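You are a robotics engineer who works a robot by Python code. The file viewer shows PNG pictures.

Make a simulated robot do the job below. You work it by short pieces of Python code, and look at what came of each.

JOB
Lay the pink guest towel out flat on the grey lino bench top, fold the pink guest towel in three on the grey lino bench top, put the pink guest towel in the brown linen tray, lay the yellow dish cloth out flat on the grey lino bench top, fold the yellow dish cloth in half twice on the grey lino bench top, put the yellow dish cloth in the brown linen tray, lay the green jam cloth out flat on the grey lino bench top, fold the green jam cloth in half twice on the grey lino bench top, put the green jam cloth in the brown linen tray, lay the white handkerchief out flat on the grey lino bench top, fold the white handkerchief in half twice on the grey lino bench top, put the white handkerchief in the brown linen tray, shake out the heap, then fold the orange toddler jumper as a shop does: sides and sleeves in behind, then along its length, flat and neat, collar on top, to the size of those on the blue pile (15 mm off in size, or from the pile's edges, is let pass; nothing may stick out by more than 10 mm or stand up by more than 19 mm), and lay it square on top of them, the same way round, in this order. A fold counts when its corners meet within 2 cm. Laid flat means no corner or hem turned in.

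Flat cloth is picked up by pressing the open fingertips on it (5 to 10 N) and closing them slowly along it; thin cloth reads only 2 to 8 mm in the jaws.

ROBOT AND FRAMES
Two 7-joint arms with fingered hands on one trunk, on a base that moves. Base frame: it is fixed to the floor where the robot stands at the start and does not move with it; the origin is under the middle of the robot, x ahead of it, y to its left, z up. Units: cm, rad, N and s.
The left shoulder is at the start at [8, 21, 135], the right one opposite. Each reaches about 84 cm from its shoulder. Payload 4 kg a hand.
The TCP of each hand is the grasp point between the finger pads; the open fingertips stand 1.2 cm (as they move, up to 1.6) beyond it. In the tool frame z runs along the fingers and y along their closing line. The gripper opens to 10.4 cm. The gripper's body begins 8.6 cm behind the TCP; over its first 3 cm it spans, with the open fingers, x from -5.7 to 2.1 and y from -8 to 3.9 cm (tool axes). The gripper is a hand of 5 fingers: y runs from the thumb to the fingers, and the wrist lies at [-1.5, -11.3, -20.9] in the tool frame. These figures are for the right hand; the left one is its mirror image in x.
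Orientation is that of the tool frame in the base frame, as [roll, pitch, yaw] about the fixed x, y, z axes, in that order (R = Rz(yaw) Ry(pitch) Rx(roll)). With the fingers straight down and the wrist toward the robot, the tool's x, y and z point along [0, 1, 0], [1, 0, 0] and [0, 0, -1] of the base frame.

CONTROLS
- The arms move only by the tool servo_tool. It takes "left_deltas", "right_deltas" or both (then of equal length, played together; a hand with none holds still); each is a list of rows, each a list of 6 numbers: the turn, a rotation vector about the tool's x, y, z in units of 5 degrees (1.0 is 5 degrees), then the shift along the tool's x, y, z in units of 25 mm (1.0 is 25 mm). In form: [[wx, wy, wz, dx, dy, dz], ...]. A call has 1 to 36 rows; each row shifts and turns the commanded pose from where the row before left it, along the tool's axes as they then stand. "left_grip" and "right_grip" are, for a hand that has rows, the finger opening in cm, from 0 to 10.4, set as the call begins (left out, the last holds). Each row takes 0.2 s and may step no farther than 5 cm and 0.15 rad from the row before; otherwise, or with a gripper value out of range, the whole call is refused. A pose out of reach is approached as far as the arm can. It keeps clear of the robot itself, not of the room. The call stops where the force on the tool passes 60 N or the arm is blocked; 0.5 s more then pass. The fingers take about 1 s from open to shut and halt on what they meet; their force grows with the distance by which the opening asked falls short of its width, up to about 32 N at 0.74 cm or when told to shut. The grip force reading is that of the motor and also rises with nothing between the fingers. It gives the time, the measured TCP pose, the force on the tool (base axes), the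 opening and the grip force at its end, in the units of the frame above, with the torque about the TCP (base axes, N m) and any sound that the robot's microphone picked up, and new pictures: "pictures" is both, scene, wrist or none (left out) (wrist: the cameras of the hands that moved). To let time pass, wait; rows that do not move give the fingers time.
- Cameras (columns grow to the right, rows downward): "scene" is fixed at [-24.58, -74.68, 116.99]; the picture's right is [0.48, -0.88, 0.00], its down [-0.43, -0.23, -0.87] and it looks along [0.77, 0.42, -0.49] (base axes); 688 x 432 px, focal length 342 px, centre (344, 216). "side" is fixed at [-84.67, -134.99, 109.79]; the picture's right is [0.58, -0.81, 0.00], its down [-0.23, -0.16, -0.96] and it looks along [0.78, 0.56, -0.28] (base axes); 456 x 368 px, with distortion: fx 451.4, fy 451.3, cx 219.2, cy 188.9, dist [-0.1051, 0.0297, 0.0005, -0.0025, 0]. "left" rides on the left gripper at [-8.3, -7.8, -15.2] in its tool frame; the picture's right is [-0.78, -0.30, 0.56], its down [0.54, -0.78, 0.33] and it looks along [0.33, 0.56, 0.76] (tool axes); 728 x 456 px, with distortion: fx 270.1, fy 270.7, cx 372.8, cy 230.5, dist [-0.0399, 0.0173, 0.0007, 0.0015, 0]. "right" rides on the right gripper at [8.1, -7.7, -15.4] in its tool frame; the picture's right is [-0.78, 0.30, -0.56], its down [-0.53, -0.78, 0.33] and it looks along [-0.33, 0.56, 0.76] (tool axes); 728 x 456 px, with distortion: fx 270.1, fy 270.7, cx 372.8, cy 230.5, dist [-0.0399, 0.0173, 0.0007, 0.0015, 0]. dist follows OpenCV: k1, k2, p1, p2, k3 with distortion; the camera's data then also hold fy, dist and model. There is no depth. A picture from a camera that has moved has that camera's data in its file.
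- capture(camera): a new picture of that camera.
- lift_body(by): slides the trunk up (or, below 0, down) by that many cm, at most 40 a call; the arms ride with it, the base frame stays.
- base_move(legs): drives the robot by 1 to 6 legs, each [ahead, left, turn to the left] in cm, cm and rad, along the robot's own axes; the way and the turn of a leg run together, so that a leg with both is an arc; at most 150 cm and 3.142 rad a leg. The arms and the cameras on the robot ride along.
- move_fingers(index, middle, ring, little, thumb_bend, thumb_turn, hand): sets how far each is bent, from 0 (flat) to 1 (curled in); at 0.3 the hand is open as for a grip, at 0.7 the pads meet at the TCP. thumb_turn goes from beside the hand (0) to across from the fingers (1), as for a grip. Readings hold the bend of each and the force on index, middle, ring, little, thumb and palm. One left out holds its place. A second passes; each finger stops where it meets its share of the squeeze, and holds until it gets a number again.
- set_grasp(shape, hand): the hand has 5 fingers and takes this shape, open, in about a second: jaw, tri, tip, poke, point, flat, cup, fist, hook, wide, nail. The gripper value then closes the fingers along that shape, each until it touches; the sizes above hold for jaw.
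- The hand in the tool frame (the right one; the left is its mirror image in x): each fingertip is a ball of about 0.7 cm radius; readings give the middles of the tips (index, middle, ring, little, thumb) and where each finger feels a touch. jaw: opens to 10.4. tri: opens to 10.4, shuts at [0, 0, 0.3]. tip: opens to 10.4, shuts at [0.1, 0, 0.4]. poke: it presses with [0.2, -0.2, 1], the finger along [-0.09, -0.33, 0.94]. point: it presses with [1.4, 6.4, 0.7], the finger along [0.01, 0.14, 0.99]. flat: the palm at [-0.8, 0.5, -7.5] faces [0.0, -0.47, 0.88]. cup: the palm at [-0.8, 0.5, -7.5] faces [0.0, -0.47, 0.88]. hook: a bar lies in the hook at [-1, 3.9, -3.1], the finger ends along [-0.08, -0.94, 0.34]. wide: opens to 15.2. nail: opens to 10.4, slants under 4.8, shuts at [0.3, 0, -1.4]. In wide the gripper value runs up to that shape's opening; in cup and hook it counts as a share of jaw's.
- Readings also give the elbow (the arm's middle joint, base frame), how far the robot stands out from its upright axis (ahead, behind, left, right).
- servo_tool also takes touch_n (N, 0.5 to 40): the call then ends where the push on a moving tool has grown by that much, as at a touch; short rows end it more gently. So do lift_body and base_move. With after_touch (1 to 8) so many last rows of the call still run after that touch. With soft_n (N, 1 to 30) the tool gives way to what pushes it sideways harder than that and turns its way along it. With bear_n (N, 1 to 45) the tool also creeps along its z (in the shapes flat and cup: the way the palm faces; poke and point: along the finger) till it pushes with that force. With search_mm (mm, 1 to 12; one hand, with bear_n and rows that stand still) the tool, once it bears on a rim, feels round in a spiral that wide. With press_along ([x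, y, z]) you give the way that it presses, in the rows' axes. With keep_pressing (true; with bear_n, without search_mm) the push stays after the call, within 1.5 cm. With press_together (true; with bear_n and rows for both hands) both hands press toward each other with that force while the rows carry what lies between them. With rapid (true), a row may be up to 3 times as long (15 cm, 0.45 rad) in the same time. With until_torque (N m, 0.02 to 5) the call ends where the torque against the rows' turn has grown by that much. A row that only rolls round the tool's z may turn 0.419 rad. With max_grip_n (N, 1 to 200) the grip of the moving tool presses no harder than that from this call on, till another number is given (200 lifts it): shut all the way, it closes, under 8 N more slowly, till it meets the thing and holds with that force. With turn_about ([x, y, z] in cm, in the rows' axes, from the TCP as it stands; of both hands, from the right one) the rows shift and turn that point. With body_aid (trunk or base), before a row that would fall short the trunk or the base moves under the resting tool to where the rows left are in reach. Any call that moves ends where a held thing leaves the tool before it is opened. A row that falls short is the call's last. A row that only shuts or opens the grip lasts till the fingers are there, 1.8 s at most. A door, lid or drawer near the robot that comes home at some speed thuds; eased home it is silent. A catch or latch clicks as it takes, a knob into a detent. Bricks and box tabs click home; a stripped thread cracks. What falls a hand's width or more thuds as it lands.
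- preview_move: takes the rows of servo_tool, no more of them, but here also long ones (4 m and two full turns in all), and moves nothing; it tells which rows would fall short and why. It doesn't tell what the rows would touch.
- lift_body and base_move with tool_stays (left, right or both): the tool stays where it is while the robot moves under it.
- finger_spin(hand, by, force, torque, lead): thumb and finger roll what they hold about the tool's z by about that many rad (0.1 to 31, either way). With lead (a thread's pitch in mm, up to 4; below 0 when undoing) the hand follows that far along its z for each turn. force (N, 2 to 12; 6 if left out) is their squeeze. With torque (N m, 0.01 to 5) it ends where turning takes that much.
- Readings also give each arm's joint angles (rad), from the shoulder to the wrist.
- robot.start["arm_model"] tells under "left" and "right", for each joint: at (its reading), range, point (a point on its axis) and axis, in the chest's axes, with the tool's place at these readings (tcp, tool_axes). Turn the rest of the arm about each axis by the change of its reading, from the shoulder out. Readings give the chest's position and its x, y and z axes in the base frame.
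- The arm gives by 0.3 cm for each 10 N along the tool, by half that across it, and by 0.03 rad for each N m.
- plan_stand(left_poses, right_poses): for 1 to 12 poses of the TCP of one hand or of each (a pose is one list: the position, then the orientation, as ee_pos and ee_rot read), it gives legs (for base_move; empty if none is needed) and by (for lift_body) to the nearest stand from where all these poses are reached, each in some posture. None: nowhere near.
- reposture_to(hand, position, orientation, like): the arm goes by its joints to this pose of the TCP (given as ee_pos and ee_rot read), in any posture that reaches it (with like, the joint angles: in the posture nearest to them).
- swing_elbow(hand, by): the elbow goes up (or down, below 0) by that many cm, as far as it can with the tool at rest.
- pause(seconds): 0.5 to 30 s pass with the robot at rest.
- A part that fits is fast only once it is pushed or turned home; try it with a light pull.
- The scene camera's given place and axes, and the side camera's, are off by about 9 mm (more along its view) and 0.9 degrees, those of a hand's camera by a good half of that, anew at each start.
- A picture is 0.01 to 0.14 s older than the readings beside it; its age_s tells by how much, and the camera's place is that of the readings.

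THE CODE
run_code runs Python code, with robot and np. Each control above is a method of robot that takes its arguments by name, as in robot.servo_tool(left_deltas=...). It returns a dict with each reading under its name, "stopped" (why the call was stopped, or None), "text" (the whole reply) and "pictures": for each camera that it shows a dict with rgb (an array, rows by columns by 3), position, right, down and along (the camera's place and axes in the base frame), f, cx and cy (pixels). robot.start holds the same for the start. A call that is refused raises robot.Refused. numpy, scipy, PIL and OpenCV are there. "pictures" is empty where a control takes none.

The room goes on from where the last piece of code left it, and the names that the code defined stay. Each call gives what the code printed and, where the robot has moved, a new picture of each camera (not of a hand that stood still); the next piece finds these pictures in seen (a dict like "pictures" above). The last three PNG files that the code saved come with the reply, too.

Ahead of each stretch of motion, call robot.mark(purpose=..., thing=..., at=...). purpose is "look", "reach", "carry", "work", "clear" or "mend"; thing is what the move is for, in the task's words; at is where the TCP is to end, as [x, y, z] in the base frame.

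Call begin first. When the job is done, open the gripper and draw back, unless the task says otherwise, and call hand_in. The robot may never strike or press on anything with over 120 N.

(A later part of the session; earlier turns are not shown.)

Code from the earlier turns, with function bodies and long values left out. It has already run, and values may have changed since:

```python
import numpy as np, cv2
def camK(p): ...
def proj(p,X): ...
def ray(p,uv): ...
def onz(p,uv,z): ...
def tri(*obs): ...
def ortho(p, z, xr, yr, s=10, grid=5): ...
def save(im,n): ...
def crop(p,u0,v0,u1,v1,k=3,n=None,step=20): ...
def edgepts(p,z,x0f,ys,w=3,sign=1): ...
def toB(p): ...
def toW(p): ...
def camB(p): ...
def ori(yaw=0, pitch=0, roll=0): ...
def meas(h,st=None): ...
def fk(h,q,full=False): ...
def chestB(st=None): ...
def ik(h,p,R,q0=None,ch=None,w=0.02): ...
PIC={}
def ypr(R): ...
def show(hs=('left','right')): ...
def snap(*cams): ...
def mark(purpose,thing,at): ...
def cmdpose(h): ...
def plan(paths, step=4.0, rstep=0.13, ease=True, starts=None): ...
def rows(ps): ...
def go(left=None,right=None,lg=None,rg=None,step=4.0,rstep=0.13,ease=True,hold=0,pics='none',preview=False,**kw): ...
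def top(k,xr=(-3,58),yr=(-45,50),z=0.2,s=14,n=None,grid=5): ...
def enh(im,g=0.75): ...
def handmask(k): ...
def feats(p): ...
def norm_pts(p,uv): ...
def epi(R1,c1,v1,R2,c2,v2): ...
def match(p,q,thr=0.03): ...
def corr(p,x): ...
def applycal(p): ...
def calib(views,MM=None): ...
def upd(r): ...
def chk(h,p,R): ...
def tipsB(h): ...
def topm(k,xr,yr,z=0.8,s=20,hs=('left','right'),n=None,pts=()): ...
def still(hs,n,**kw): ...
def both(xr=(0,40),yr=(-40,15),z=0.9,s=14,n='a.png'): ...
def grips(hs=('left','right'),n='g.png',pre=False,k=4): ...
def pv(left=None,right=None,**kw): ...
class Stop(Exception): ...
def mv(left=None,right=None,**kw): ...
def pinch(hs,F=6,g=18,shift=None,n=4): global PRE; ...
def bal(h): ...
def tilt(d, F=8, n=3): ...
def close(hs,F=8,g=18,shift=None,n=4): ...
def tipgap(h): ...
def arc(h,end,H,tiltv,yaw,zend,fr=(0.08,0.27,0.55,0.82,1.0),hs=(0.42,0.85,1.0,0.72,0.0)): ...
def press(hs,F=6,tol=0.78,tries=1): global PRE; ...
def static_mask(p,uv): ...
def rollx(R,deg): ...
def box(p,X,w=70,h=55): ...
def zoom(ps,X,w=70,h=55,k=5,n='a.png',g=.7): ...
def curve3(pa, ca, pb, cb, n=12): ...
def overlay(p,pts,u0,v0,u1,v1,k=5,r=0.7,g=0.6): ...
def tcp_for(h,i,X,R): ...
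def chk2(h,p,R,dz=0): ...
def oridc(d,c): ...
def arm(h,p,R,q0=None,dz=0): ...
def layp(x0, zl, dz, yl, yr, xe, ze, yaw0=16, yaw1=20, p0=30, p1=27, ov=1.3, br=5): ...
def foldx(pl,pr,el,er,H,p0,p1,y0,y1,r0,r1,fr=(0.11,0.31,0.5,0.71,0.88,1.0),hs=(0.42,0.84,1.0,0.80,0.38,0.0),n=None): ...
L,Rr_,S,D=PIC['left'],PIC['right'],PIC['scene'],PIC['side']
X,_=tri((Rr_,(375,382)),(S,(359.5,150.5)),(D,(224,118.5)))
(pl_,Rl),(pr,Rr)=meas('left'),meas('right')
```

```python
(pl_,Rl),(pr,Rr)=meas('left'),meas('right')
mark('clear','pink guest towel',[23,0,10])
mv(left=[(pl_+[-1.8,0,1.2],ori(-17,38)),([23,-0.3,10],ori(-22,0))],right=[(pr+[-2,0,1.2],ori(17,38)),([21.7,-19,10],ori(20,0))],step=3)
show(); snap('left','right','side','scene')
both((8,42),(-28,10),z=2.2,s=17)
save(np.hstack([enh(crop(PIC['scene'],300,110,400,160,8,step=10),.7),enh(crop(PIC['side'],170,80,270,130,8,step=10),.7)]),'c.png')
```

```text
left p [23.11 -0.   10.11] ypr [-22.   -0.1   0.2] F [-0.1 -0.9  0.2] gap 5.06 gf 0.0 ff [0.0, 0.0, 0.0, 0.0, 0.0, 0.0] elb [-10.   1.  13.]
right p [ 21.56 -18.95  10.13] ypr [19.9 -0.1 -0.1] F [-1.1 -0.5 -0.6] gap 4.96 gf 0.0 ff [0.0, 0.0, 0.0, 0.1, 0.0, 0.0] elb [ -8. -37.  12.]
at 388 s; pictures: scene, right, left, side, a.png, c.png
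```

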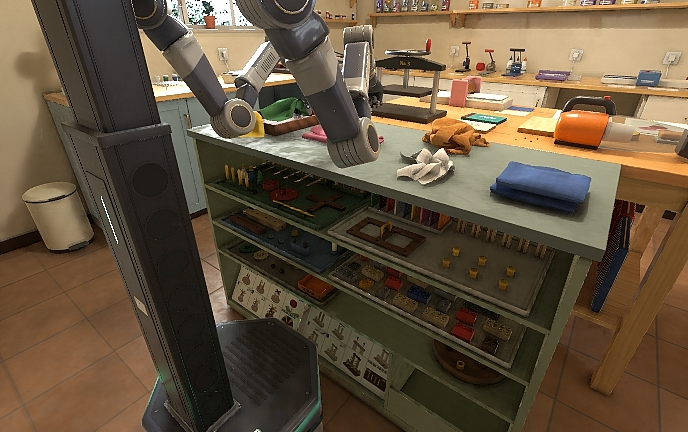

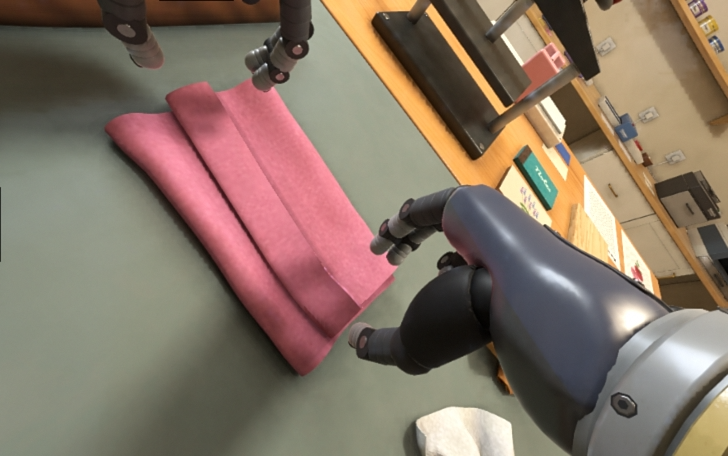

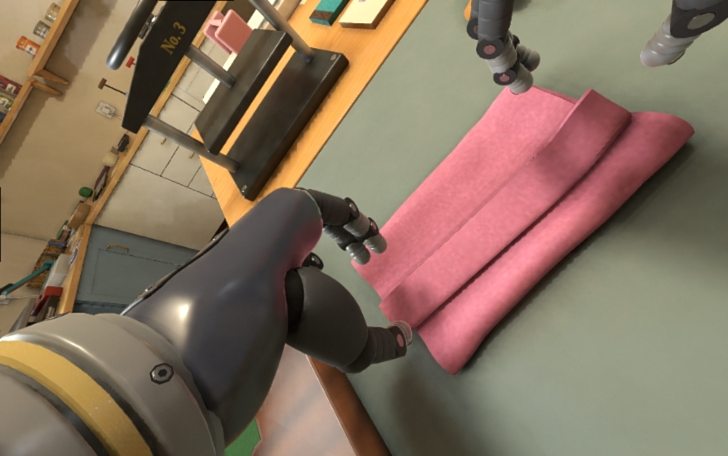

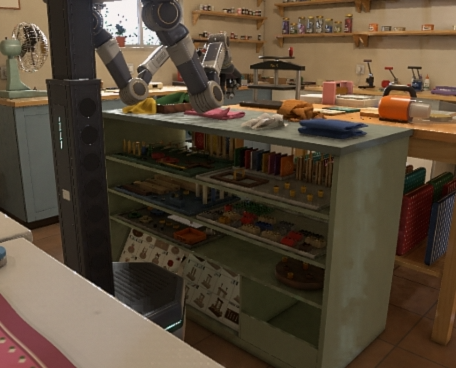

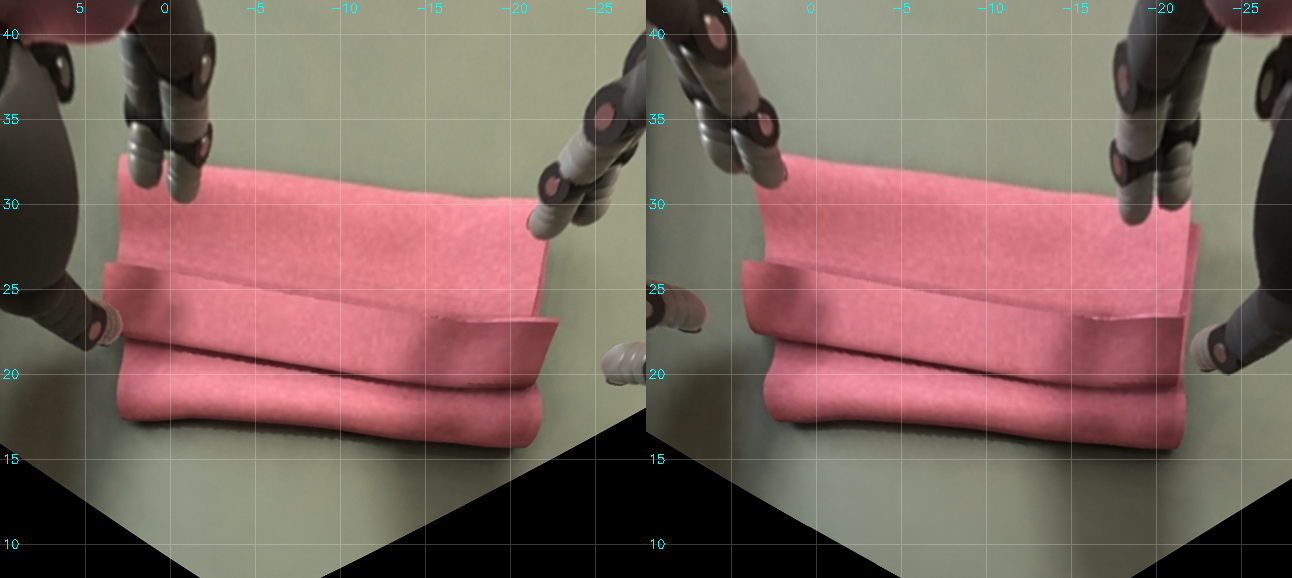

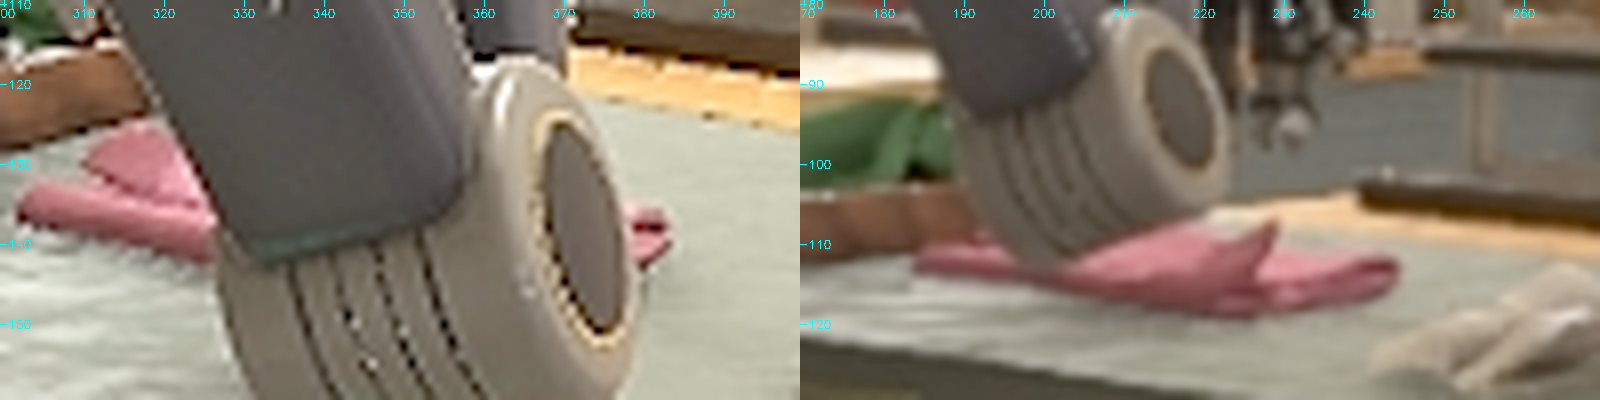

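```python
Ol,Or=ori(-22,-15,-6),ori(20,-15,6)
mark('work','pink guest towel',[14.7,0.8,5.8])
mv(left=[([25.1,0.6,6.8],Ol),([24.6,0.7,5.15],Ol),([20,0.8,5.2],Ol),([15,0.9,5.8],Ol),([14.5,0.9,10],ori(-22,-8,-3))],
   right=[([22.9,-19.5,6.8],Or),([22.4,-19.5,5.15],Or),([17.6,-19.3,5.2],Or),([12.8,-19.1,5.8],Or),([12.5,-19.1,10],ori(20,-8,3))],step=2.2,hold=2)
show(); snap('left','right','side','scene')
both((8,42),(-28,10),z=2.0,s=17)
```

```text
left p [14.54  0.79  9.88] ypr [-22.   -8.   -3.4] F [-0.3 -0.2  0.6] gap 5.06 gf 0.1 ff [0.0, 0.0, 0.0, 0.0, 0.1, 0.0] elb [-13.   2.  11.]
right p [ 12.47 -19.14   9.98] ypr [19.9 -8.3  3.1] F [ 0.2  0.6 -0.7] gap 4.96 gf 0.0 ff [0.0, 0.1, 0.0, 0.0, 0.0, 0.0] elb [-12. -36.  11.]
at 391 s; pictures: scene, right, left, side, a.png
```

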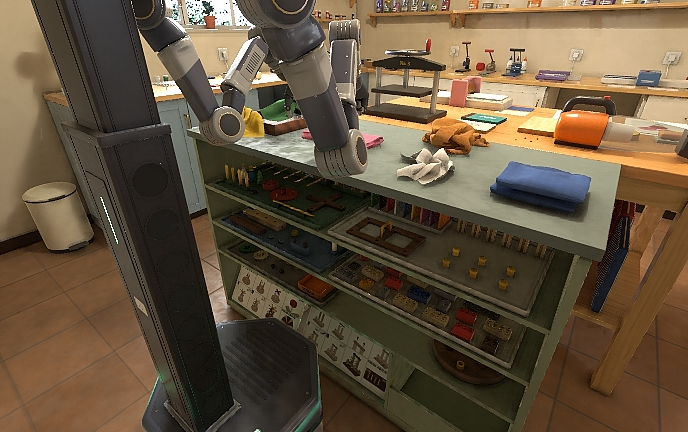

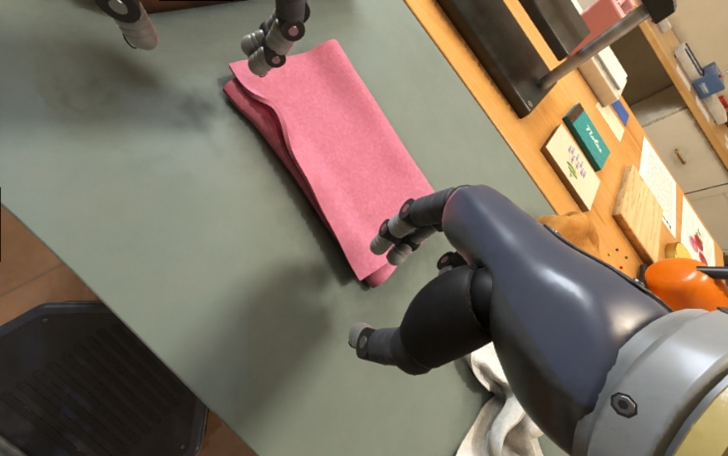

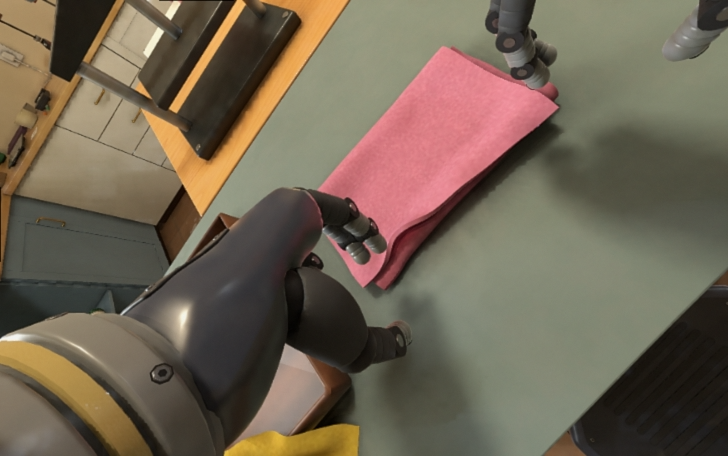

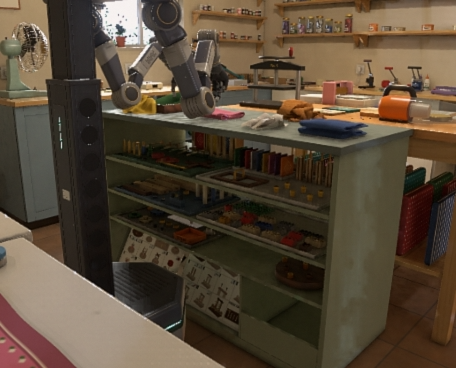

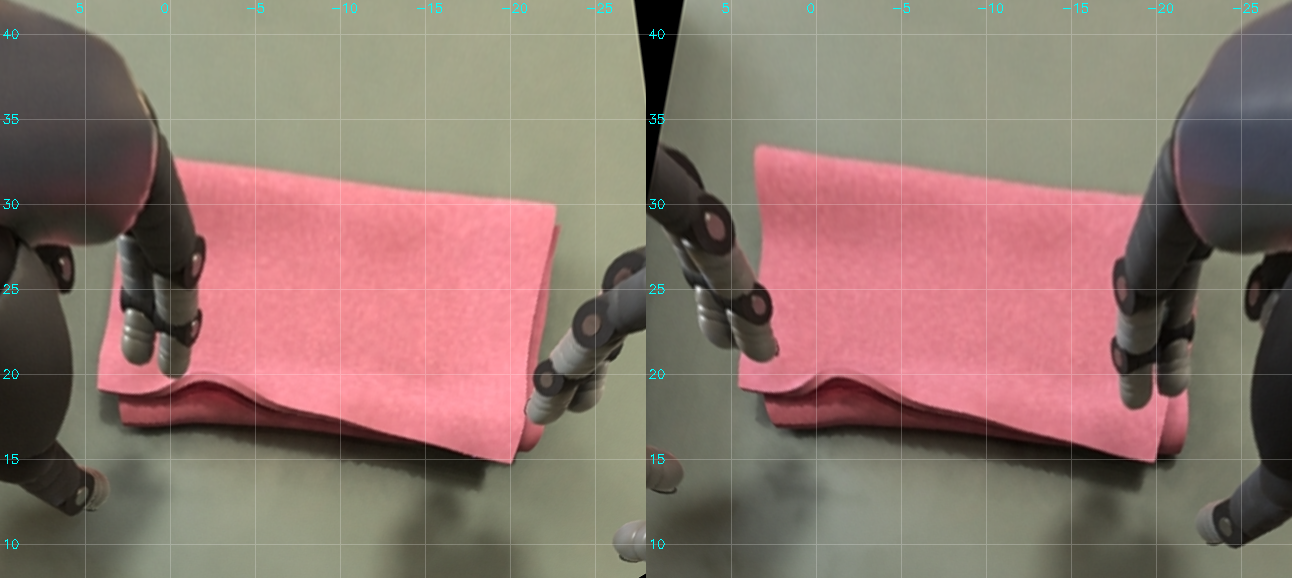

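```python
L,Rr_=PIC['left'],PIC['right']
save(np.hstack([enh(crop(L,340,210,440,310,7,step=10),.7),enh(crop(Rr_,205,30,345,130,7,step=10),.7)]),'a.png')
save(np.hstack([enh(crop(L,430,35,570,135,6,step=10),.7),enh(crop(Rr_,330,210,430,310,6,step=10),.7)]),'b.png')
```

```text
at 391 s; pictures: a.png, b.png
```

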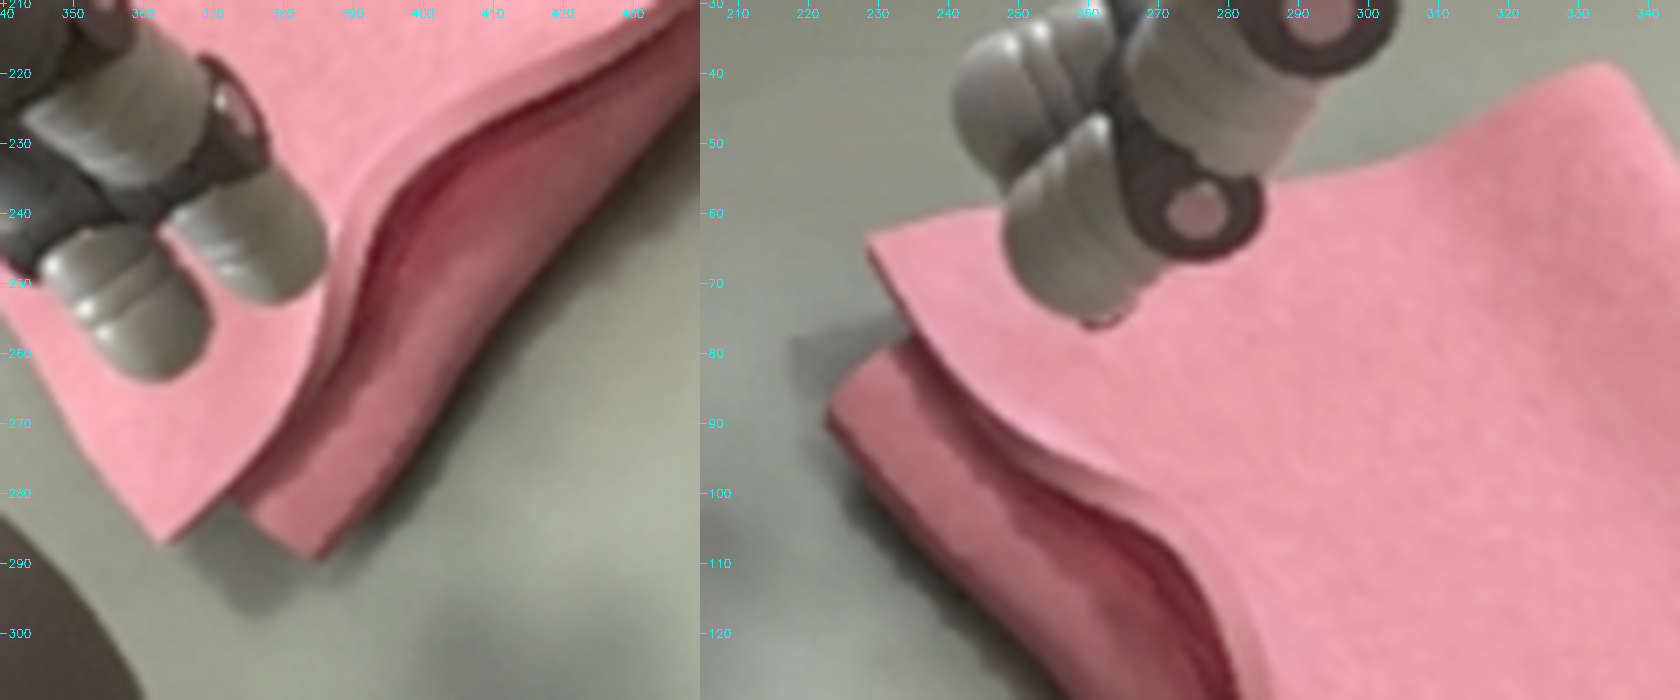

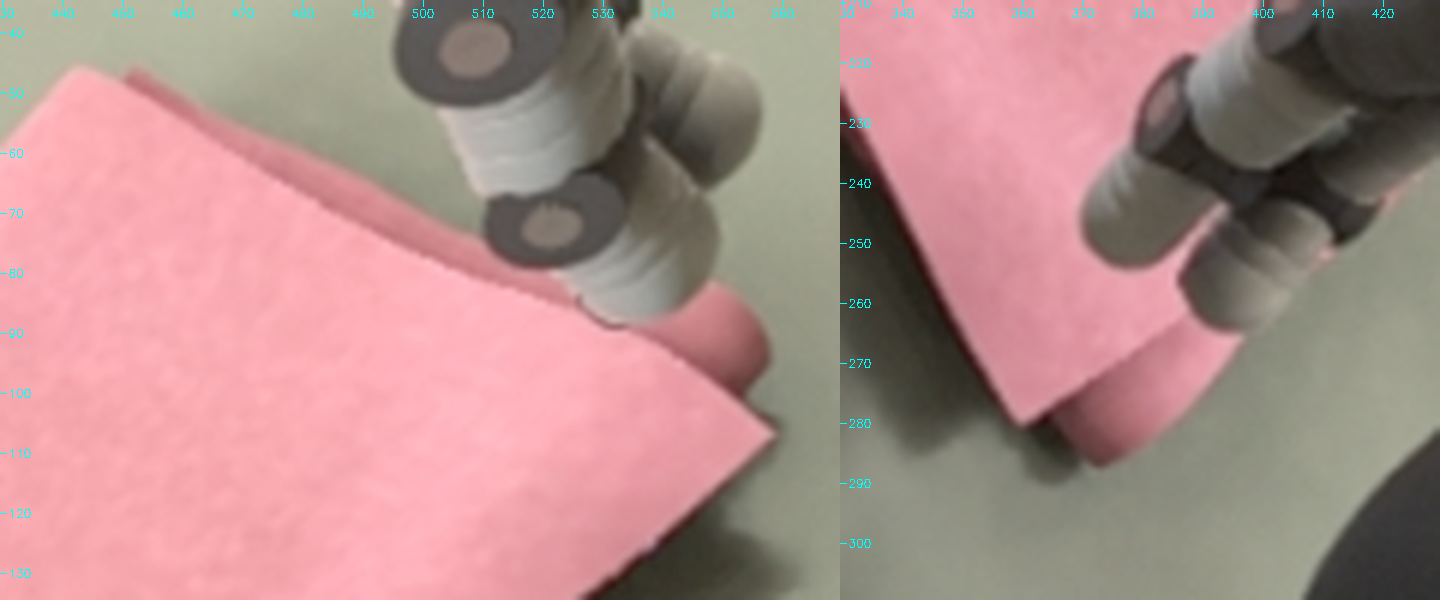

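```python
for n,a,b in [('TL',(363,287),(228.5,64)),('c1L',(385,289.5),(222.5,88.5)),('TR',(559,107),(359.5,280)),('c1R',(558,94),(373,287)),('wave',(394,232),(275,104))]:
    print(n,*tri((L,a),(Rr_,b)))
hl=[(363,287),(376,275),(383,262),(387,246),(394,233),(408,222),(430,210),(470,185),(510,152),(535,131),(559,107)]
hr=[(228.5,64),(238,80),(250,92),(262,99),(275,106),(282,120),(287,145),(305,180),(325,218),(345,255),(359.5,280)]
print(curve3(L,hl,Rr_,hr,14).round(1))
```

```text
TL [18.81484325  4.00363855  2.70858109] [0.01, 0.01]
c1L [17.34903113  2.9528649   1.28404144] [0.01, 0.01]
TR [ 14.58138804 -19.69821118   2.56747048] [0.04, 0.04]
c1R [ 15.7074259  -21.55085824   1.38442339] [0.0, 0.0]
wave [18.60220439 -2.45538694  4.9593729 ] [0.05, 0.05]
[[18.8  4.   2.7]
 [18.6  1.9  2.7]
 [19.2 -0.1  2.5]
 [19.  -2.2  4.1]
 [16.7 -4.1  7.7]
 [16.5 -5.7  6.7]
 [13.3 -6.2 12.7]
 [12.3 -6.9 14.2]
 [11.7 -7.5 15.3]
 [11.2 -8.  16.2]
 [10.7 -8.4 16.9]
 [10.4 -8.8 17.5]
 [10.1 -9.1 18. ]
 [ 9.9 -9.5 18.4]]
at 391 s; pictures: none, as the robot has not moved
```

```python
Ol,Or=ori(-25,20),ori(30,-14,4)
pL=tcp_for('left',4,[17.25,0.3,3.0],Ol); pR=tcp_for('right',0,[18.3,-15.6,3.3],Or)
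print(pL,pR)
mark('work','pink guest towel',pL)
mv(left=[(pL+[-1,0,2.5],Ol),(pL,Ol)],right=[(pR+[0,0,2.5],Or),(pR,Or)],step=2.5)
still(['left'],4,bear_n=3.5,keep_pressing=True)
still(['right'],4,bear_n=1.5)
show(); print(tipsB('left')[4].round(1),tipsB('right')[:2].round(1))
snap('left','right')
save(np.hstack([topm(k,(10,36),(-26,8),z=1.9,s=18) for k in('left','right')]),'a.png')
```

```text
[19.96942811 -0.97912393  4.39178041] [ 16.09355581 -17.80699916   4.43756705]
left p [20.31 -1.07  3.78] ypr [-25.3  20.1   0.4] F [ 0.1 -0.8  0.9] gap 5.07 gf 0.1 ff [0.1, 0.0, 0.0, 0.0, 0.0, 0.0] elb [-23.  10.   8.]
right p [ 16.17 -17.71   4.28] ypr [ 30.3 -13.5   3.7] F [ 0.2  0.2 -0.1] gap 5.0 gf 0.0 ff [0.0, 0.1, 0.0, 0.0, 0.1, 0.1] elb [-10. -37.  11.]
[17.6  0.2  2.4] [[ 18.3 -15.4   3.3]
 [ 19.1 -16.8   3.1]]
at 395 s; pictures: scene, right, left, side, a.png
```

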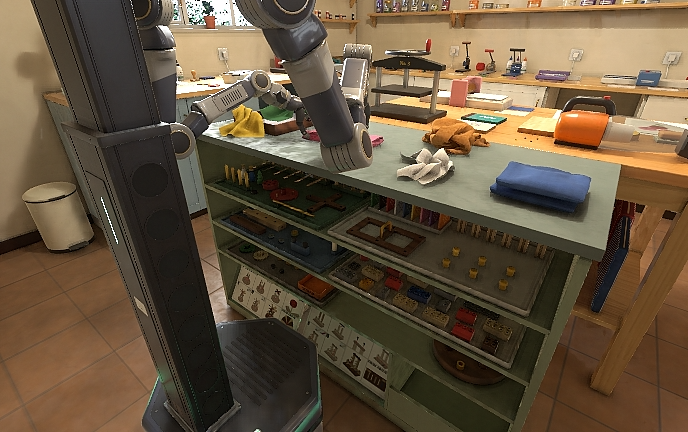

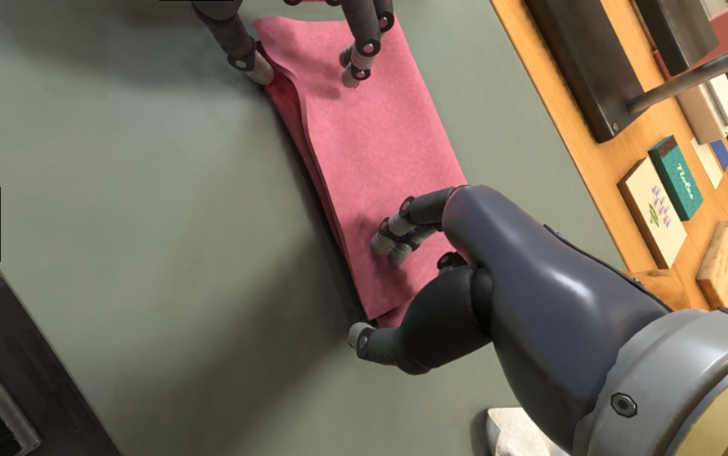

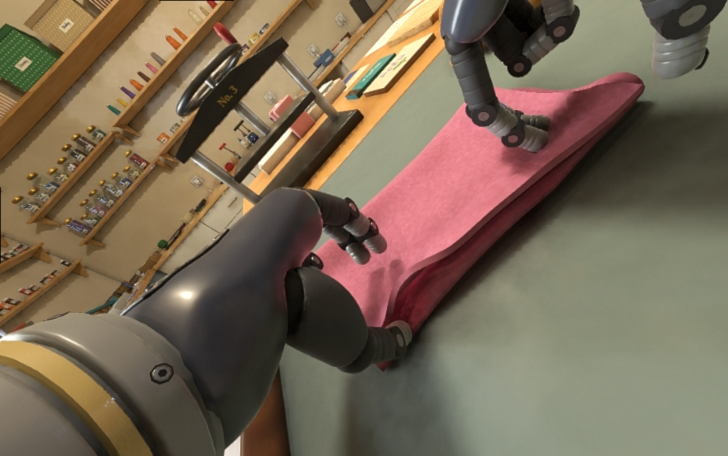

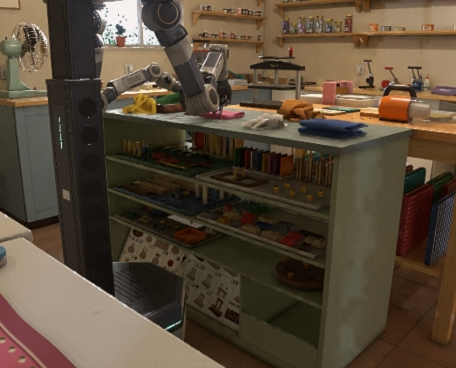

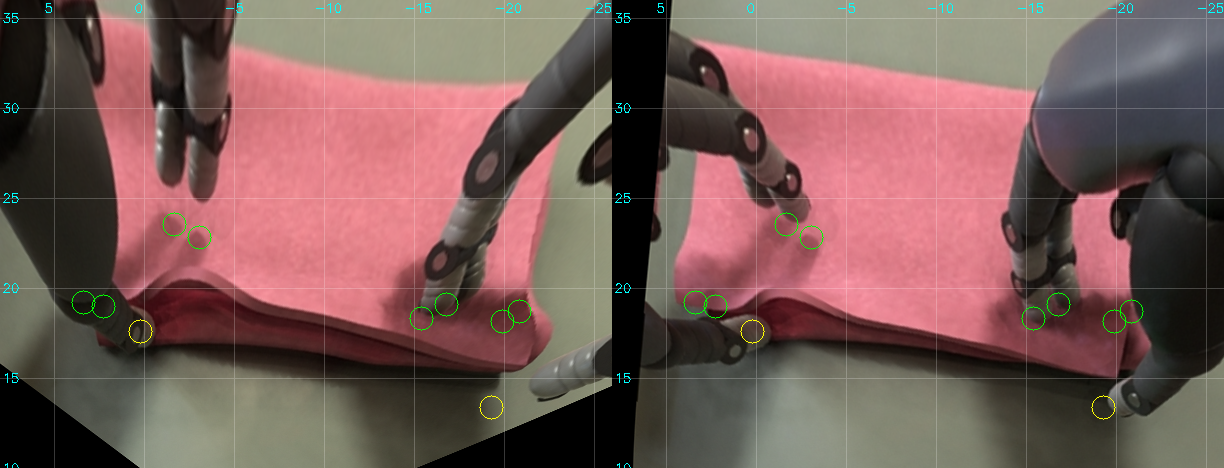

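```python
still(['left'],2,bear_n=3.5,keep_pressing=True)
p,R=meas('right')
go(right=[(p+[0.7,-1.9,-0.15],R)],step=0.6,ease=False,bear_n=1.2)
show()
snap('left','right')
save(np.hstack([topm(k,(10,36),(-26,8),z=1.9,s=18) for k in('left','right')]),'a.png')
```

```text
left p [20.43 -1.13  3.62] ypr [-25.1  20.    0.4] F [-0.8  0.7  2.3] gap 4.99 gf 0.1 ff [0.0, 0.0, 0.1, 0.0, 0.0, 0.0] elb [-23.  10.   8.]
right p [ 16.74 -19.66   4.06] ypr [ 30.4 -13.5   3.8] F [-0.6  1.9  1.9] gap 5.0 gf 0.0 ff [0.0, 0.0, 0.0, 0.0, 0.1, 0.0] elb [-10. -37.  11.]
at 397 s; pictures: scene, right, side, a.png
```

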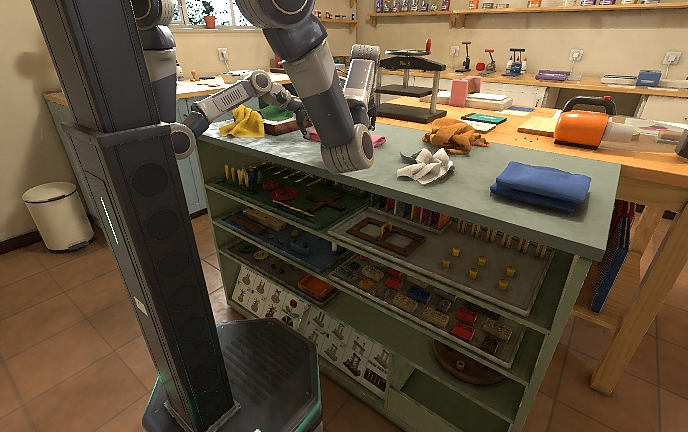

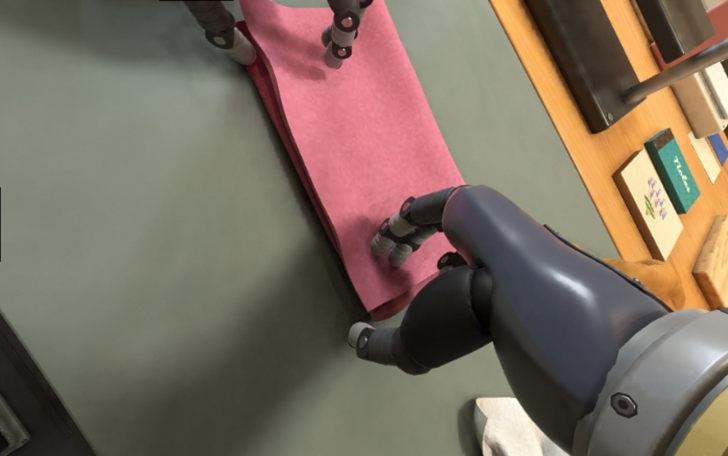

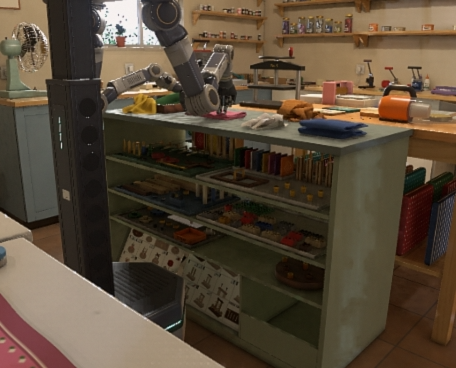

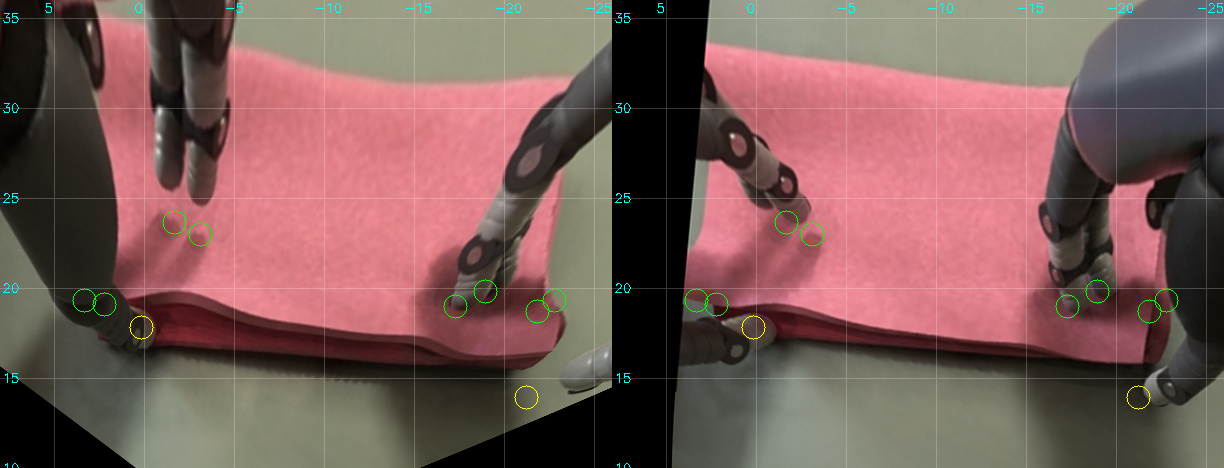

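```python
p,R=meas('right')
go(right=[(p+[0.1,-1.0,0],R)],step=0.5,ease=False,bear_n=1.2)
(pl_,Rl),(pr,Rr)=meas('left'),meas('right')
mark('clear','pink guest towel',[16,0,9.5])
def lift2(Lw,Rw,**kw):
    # a release stop is harmless: go on with what is left
    r=mv(left=Lw,right=Rw,**kw)
    if r['stopped'] and 'left the tool' in r['stopped']:
        r=mv(left=Lw[-1:] if Lw else None,right=Rw[-1:] if Rw else None,**{k:v for k,v in kw.items() if k not in('lg','rg')})
    return r
lift2([(pl_+[-0.8,0,1.5],Rl),([16,-0.6,9.5],ori(-12,12))],[(pr+[0,0,1.8],Rr),([14.5,-21,9.5],ori(38,6))],step=2.5,hold=3)
show(); snap('left','right')
both((8,38),(-28,10),z=2.0,s=17)
```

```text
left p [15.89 -0.77  9.61] ypr [-12.   12.2   0.1] F [0.  0.5 0.9] gap 5.11 gf 0.1 ff [0.1, 0.1, 0.0, 0.0, 0.0, 0.1] elb [-22.   9.   8.]
right p [ 14.47 -21.06   9.43] ypr [37.7  5.8  0.1] F [-0.5 -0.8 -0.5] gap 4.99 gf 0.1 ff [0.0, 0.0, 0.0, 0.1, 0.0, 0.0] elb [-17. -36.   9.]
at 399 s; pictures: scene, right, left, side, a.png
```

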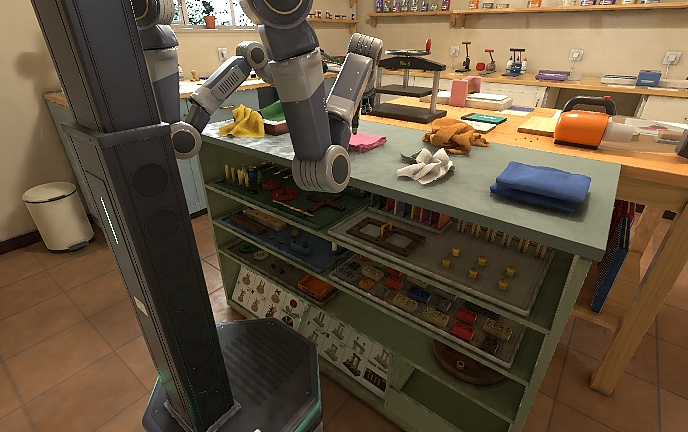

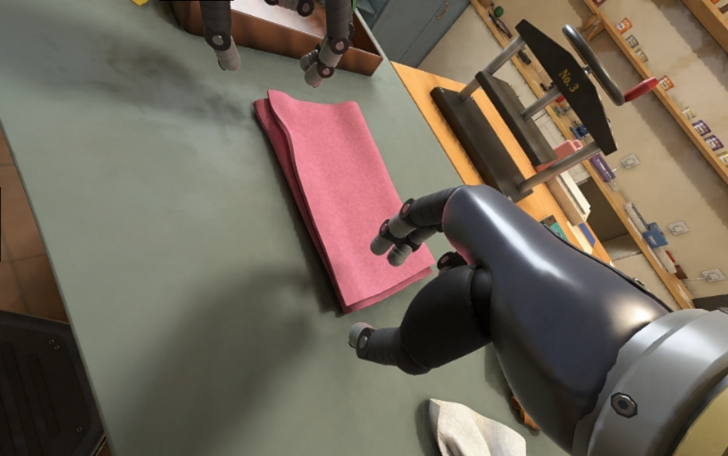

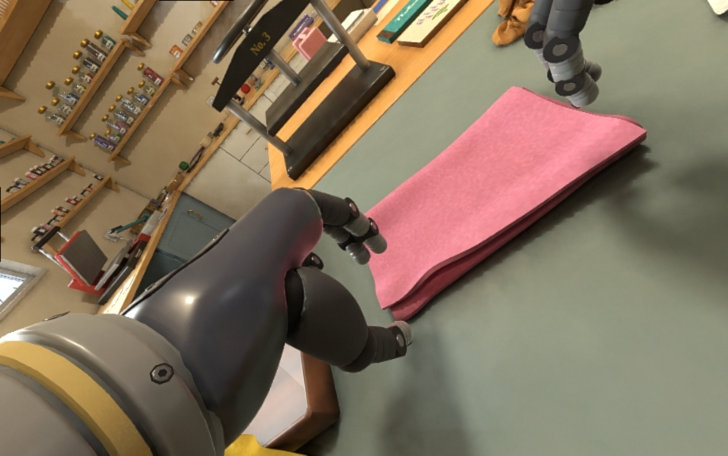

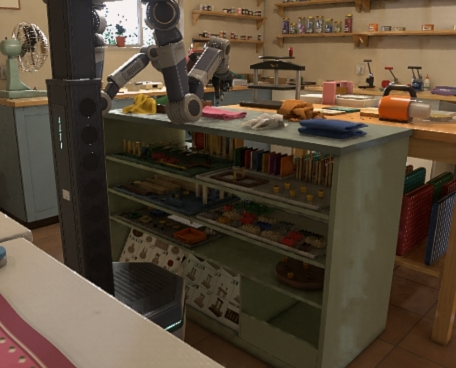

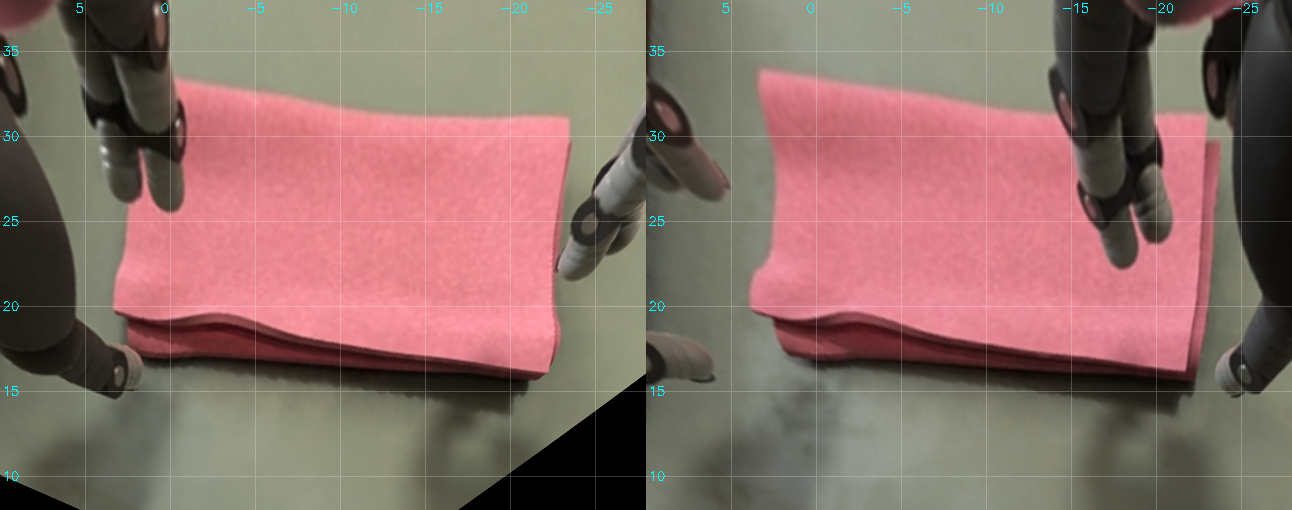

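```python
L,Rr_=PIC['left'],PIC['right']
save(np.hstack([enh(crop(L,360,260,440,340,9,step=10),.7),enh(crop(Rr_,235,70,315,150,9,step=10),.7)]),'a.png')
save(np.hstack([enh(crop(L,590,90,670,170,9,step=10),.7),enh(crop(Rr_,310,250,390,330,9,step=10),.7)]),'b.png')
```

```text
at 399 s; pictures: a.png, b.png
```

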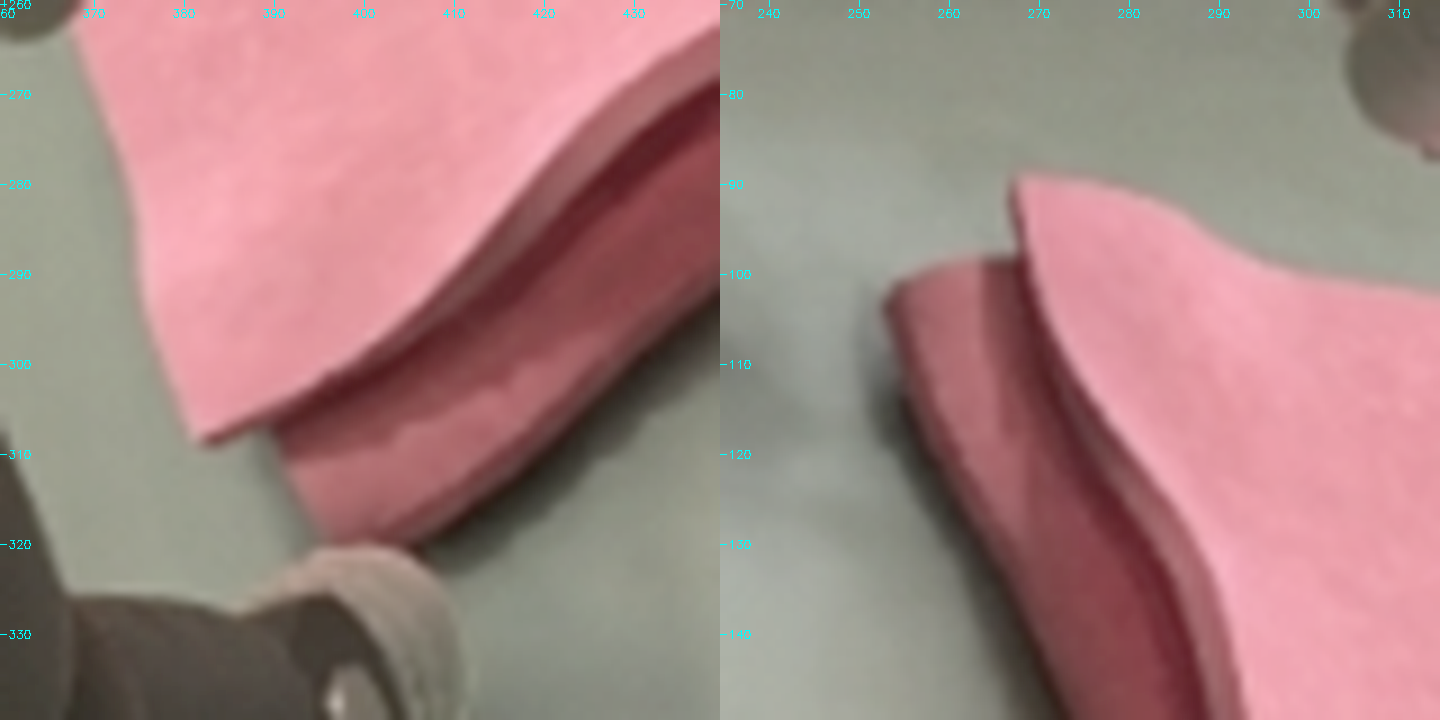

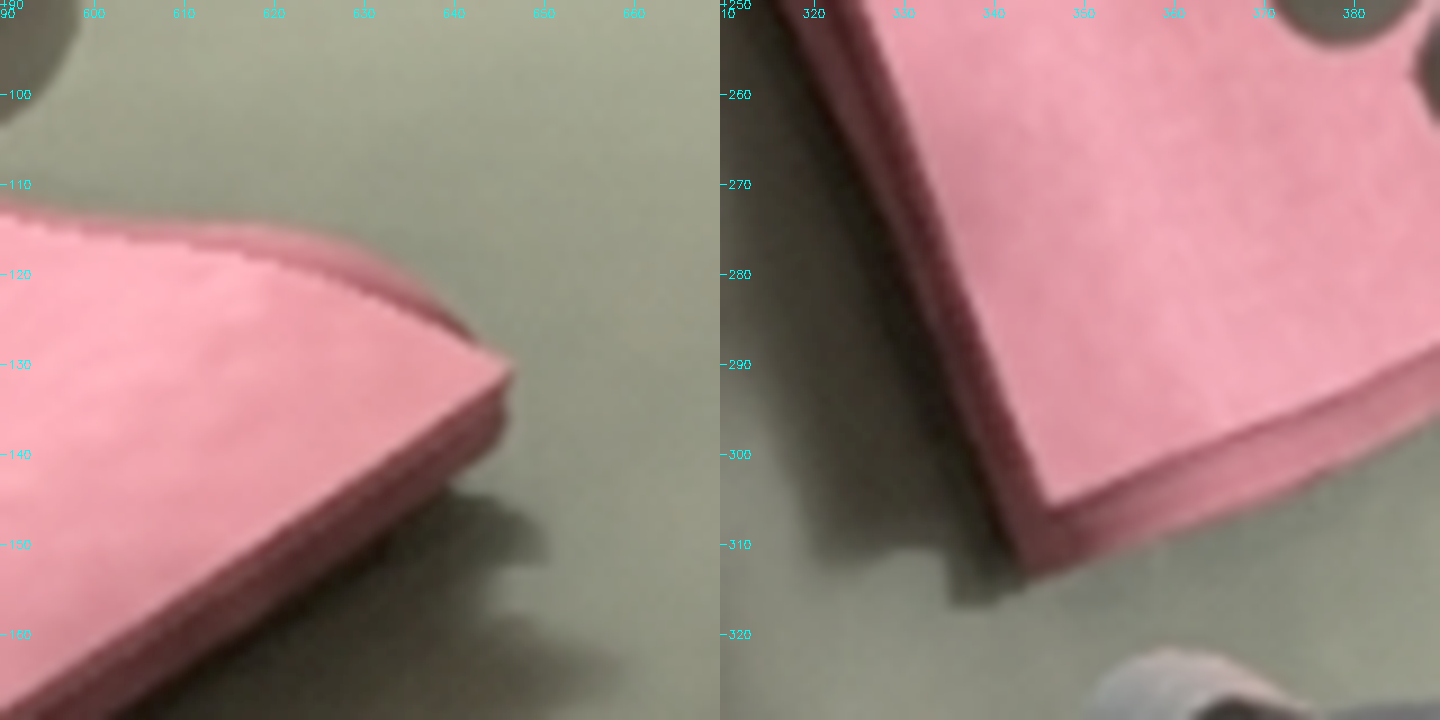

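```python
for n,a,b in [('TL',(382,309),(267,90)),('c1L',(398,322),(253,103)),('TR',(646,131),(346.5,306)),('c1R',(645,138),(344,313))]:
    print(n,*tri((L,a),(Rr_,b)))
def sim(yc,xc=0):
    # poses as the robot would see them after driving left by yc
    o=np.array([xc,yc,0.])
    return [(np.array([38.3,27,4.6])-o,ori(-68,10))],[(np.array([19.0,27.3,4.6])-o,ori(-42,10))]
for yc in (30,36,42,48):
    a,b=sim(yc); print(yc); arm('left',*a[0]); arm('right',*b[0])
    print(pv(left=[(a[0][0]+[0,-10,15],ori(-45,20))]+a,right=[(b[0][0]+[0,-14,15],ori(-15,20))]+b))
```

```text
TL [19.18715229  3.00341694  2.67374567] [0.0, 0.0]
c1L [18.09765709  2.89180221  0.78019789] [0.05, 0.05]
TR [ 15.77876187 -21.69419653   2.612563  ] [0.03, 0.03]
c1R [ 16.2162963  -22.2509019    1.06637525] [0.01, 0.01]
30
left [38. -3.  5.] err 0.0 elb [ 4. 10. 24.] wr [34. 11. 23.] cam [27.  3. 18.] q [-0.    1.13  0.11  0.35  0.71 -1.26 -1.39] margin 0.32 j3
right [19. -3.  5.] err 0.0 elb [-19.  -9.  19.] wr [ 7.  6. 23.] cam [17. 10. 18.] q [ 1.8  -0.9  -2.22  1.04 -1.47 -1.45  1.32] margin 0.07 j0
True
36
left [38. -9.  5.] err 0.0 elb [ 4.  4. 25.] wr [34.  5. 23.] cam [27. -3. 18.] q [-0.19  1.18  0.65  0.32  0.22 -1.2  -1.4 ] margin 0.28 j3
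right [19. -9.  5.] err 0.0 elb [-20. -11.  17.] wr [ 7.  0. 23.] cam [17.  4. 18.] q [ 1.74 -0.81 -2.11  1.28 -1.43 -1.38  1.16] margin 0.13 j0
True
42
left [ 38. -15.   5.] err 0.0 elb [ 5.  2. 27.] wr [34. -1. 23.] cam [27. -9. 18.] q [-0.25  1.24  0.69  0.18  0.15 -1.06 -1.34] margin 0.14 j3
right [ 19. -15.   5.] err 0.0 elb [-21. -12.  16.] wr [ 7. -6. 23.] cam [17. -2. 18.] q [ 1.7  -0.74 -1.99  1.47 -1.36 -1.31  1.01] margin 0.17 j0
PREVIEW: right hand would fall short: row 21 (row 21: the arm would meet the other arm; short by 1.1 cm and 0.017 rad; another posture of the arm reaches the last pose; with body_aid the robot looks for a place from which the rows are in reach)
False
48
left [ 38. -21.   5.] err 0.8 elb [ 5.  1. 29.] wr [33. -7. 23.] cam [ 27. -15.  18.] q [-0.3   1.3   0.64  0.03  0.17 -0.91 -1.27] margin 0.00 j3
right [ 19. -21.   5.] err 0.0 elb [-21. -15.  13.] wr [  7. -12.  23.] cam [17. -8. 18.] q [ 1.74 -0.61 -1.98  1.62 -1.2  -1.3   0.87] margin 0.13 j0
PREVIEW: left hand would fall short: row 22 (row 22: joint 4 at its end (1 is at the shoulder); short by 1.0 cm and 0.017 rad; the last pose is in reach with the trunk moved by -5.0 cm; with body_aid the robot looks for a place from which the rows are in reach)
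False
at 399 s; pictures: scene, side
```

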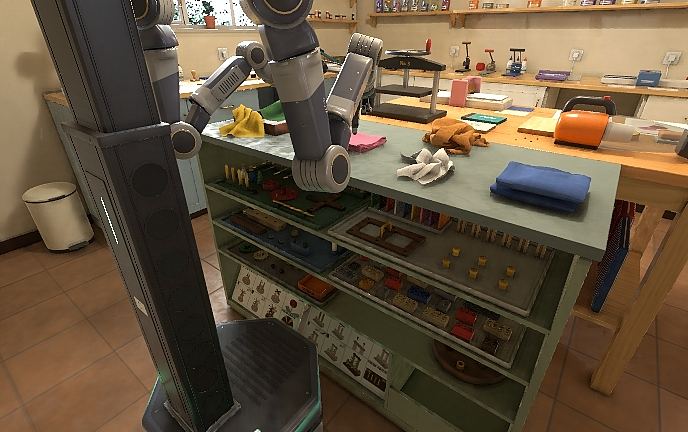

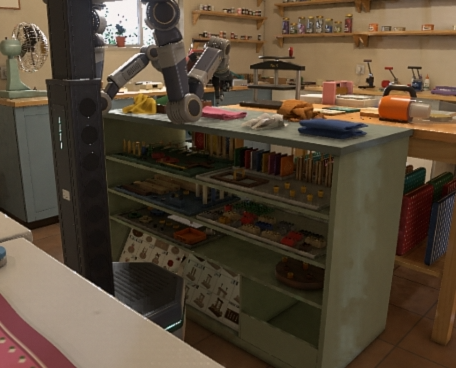

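```python
for yc in (30,34):
  for yr,pt in((-46,20),(-50,20),(-46,28)):
    o=np.array([0,yc,0.])
    Lw=[(np.array([30,2,22]),ori(-25,28)),(np.array([38.2,14,19])-o,ori(-68,28)),(np.array([38.2,22,12])-o,ori(-68,pt)),(np.array([38.2,26.5,4.8])-o,ori(-68,pt))]
    Rw=[(np.array([18,-14,22]),ori(-5,28)),(np.array([19.6,14.5,19])-o,ori(yr,28)),(np.array([19.6,22.5,12])-o,ori(yr,pt)),(np.array([19.6,27,4.8])-o,ori(yr,pt))]
    print(yc,yr,pt,pv(left=Lw,right=Rw))
```

```text
30 -46 20 True
30 -50 20 True
30 -46 28 True
34 -46 20 True
34 -50 20 True
34 -46 28 True
at 399 s; pictures: scene, side
```

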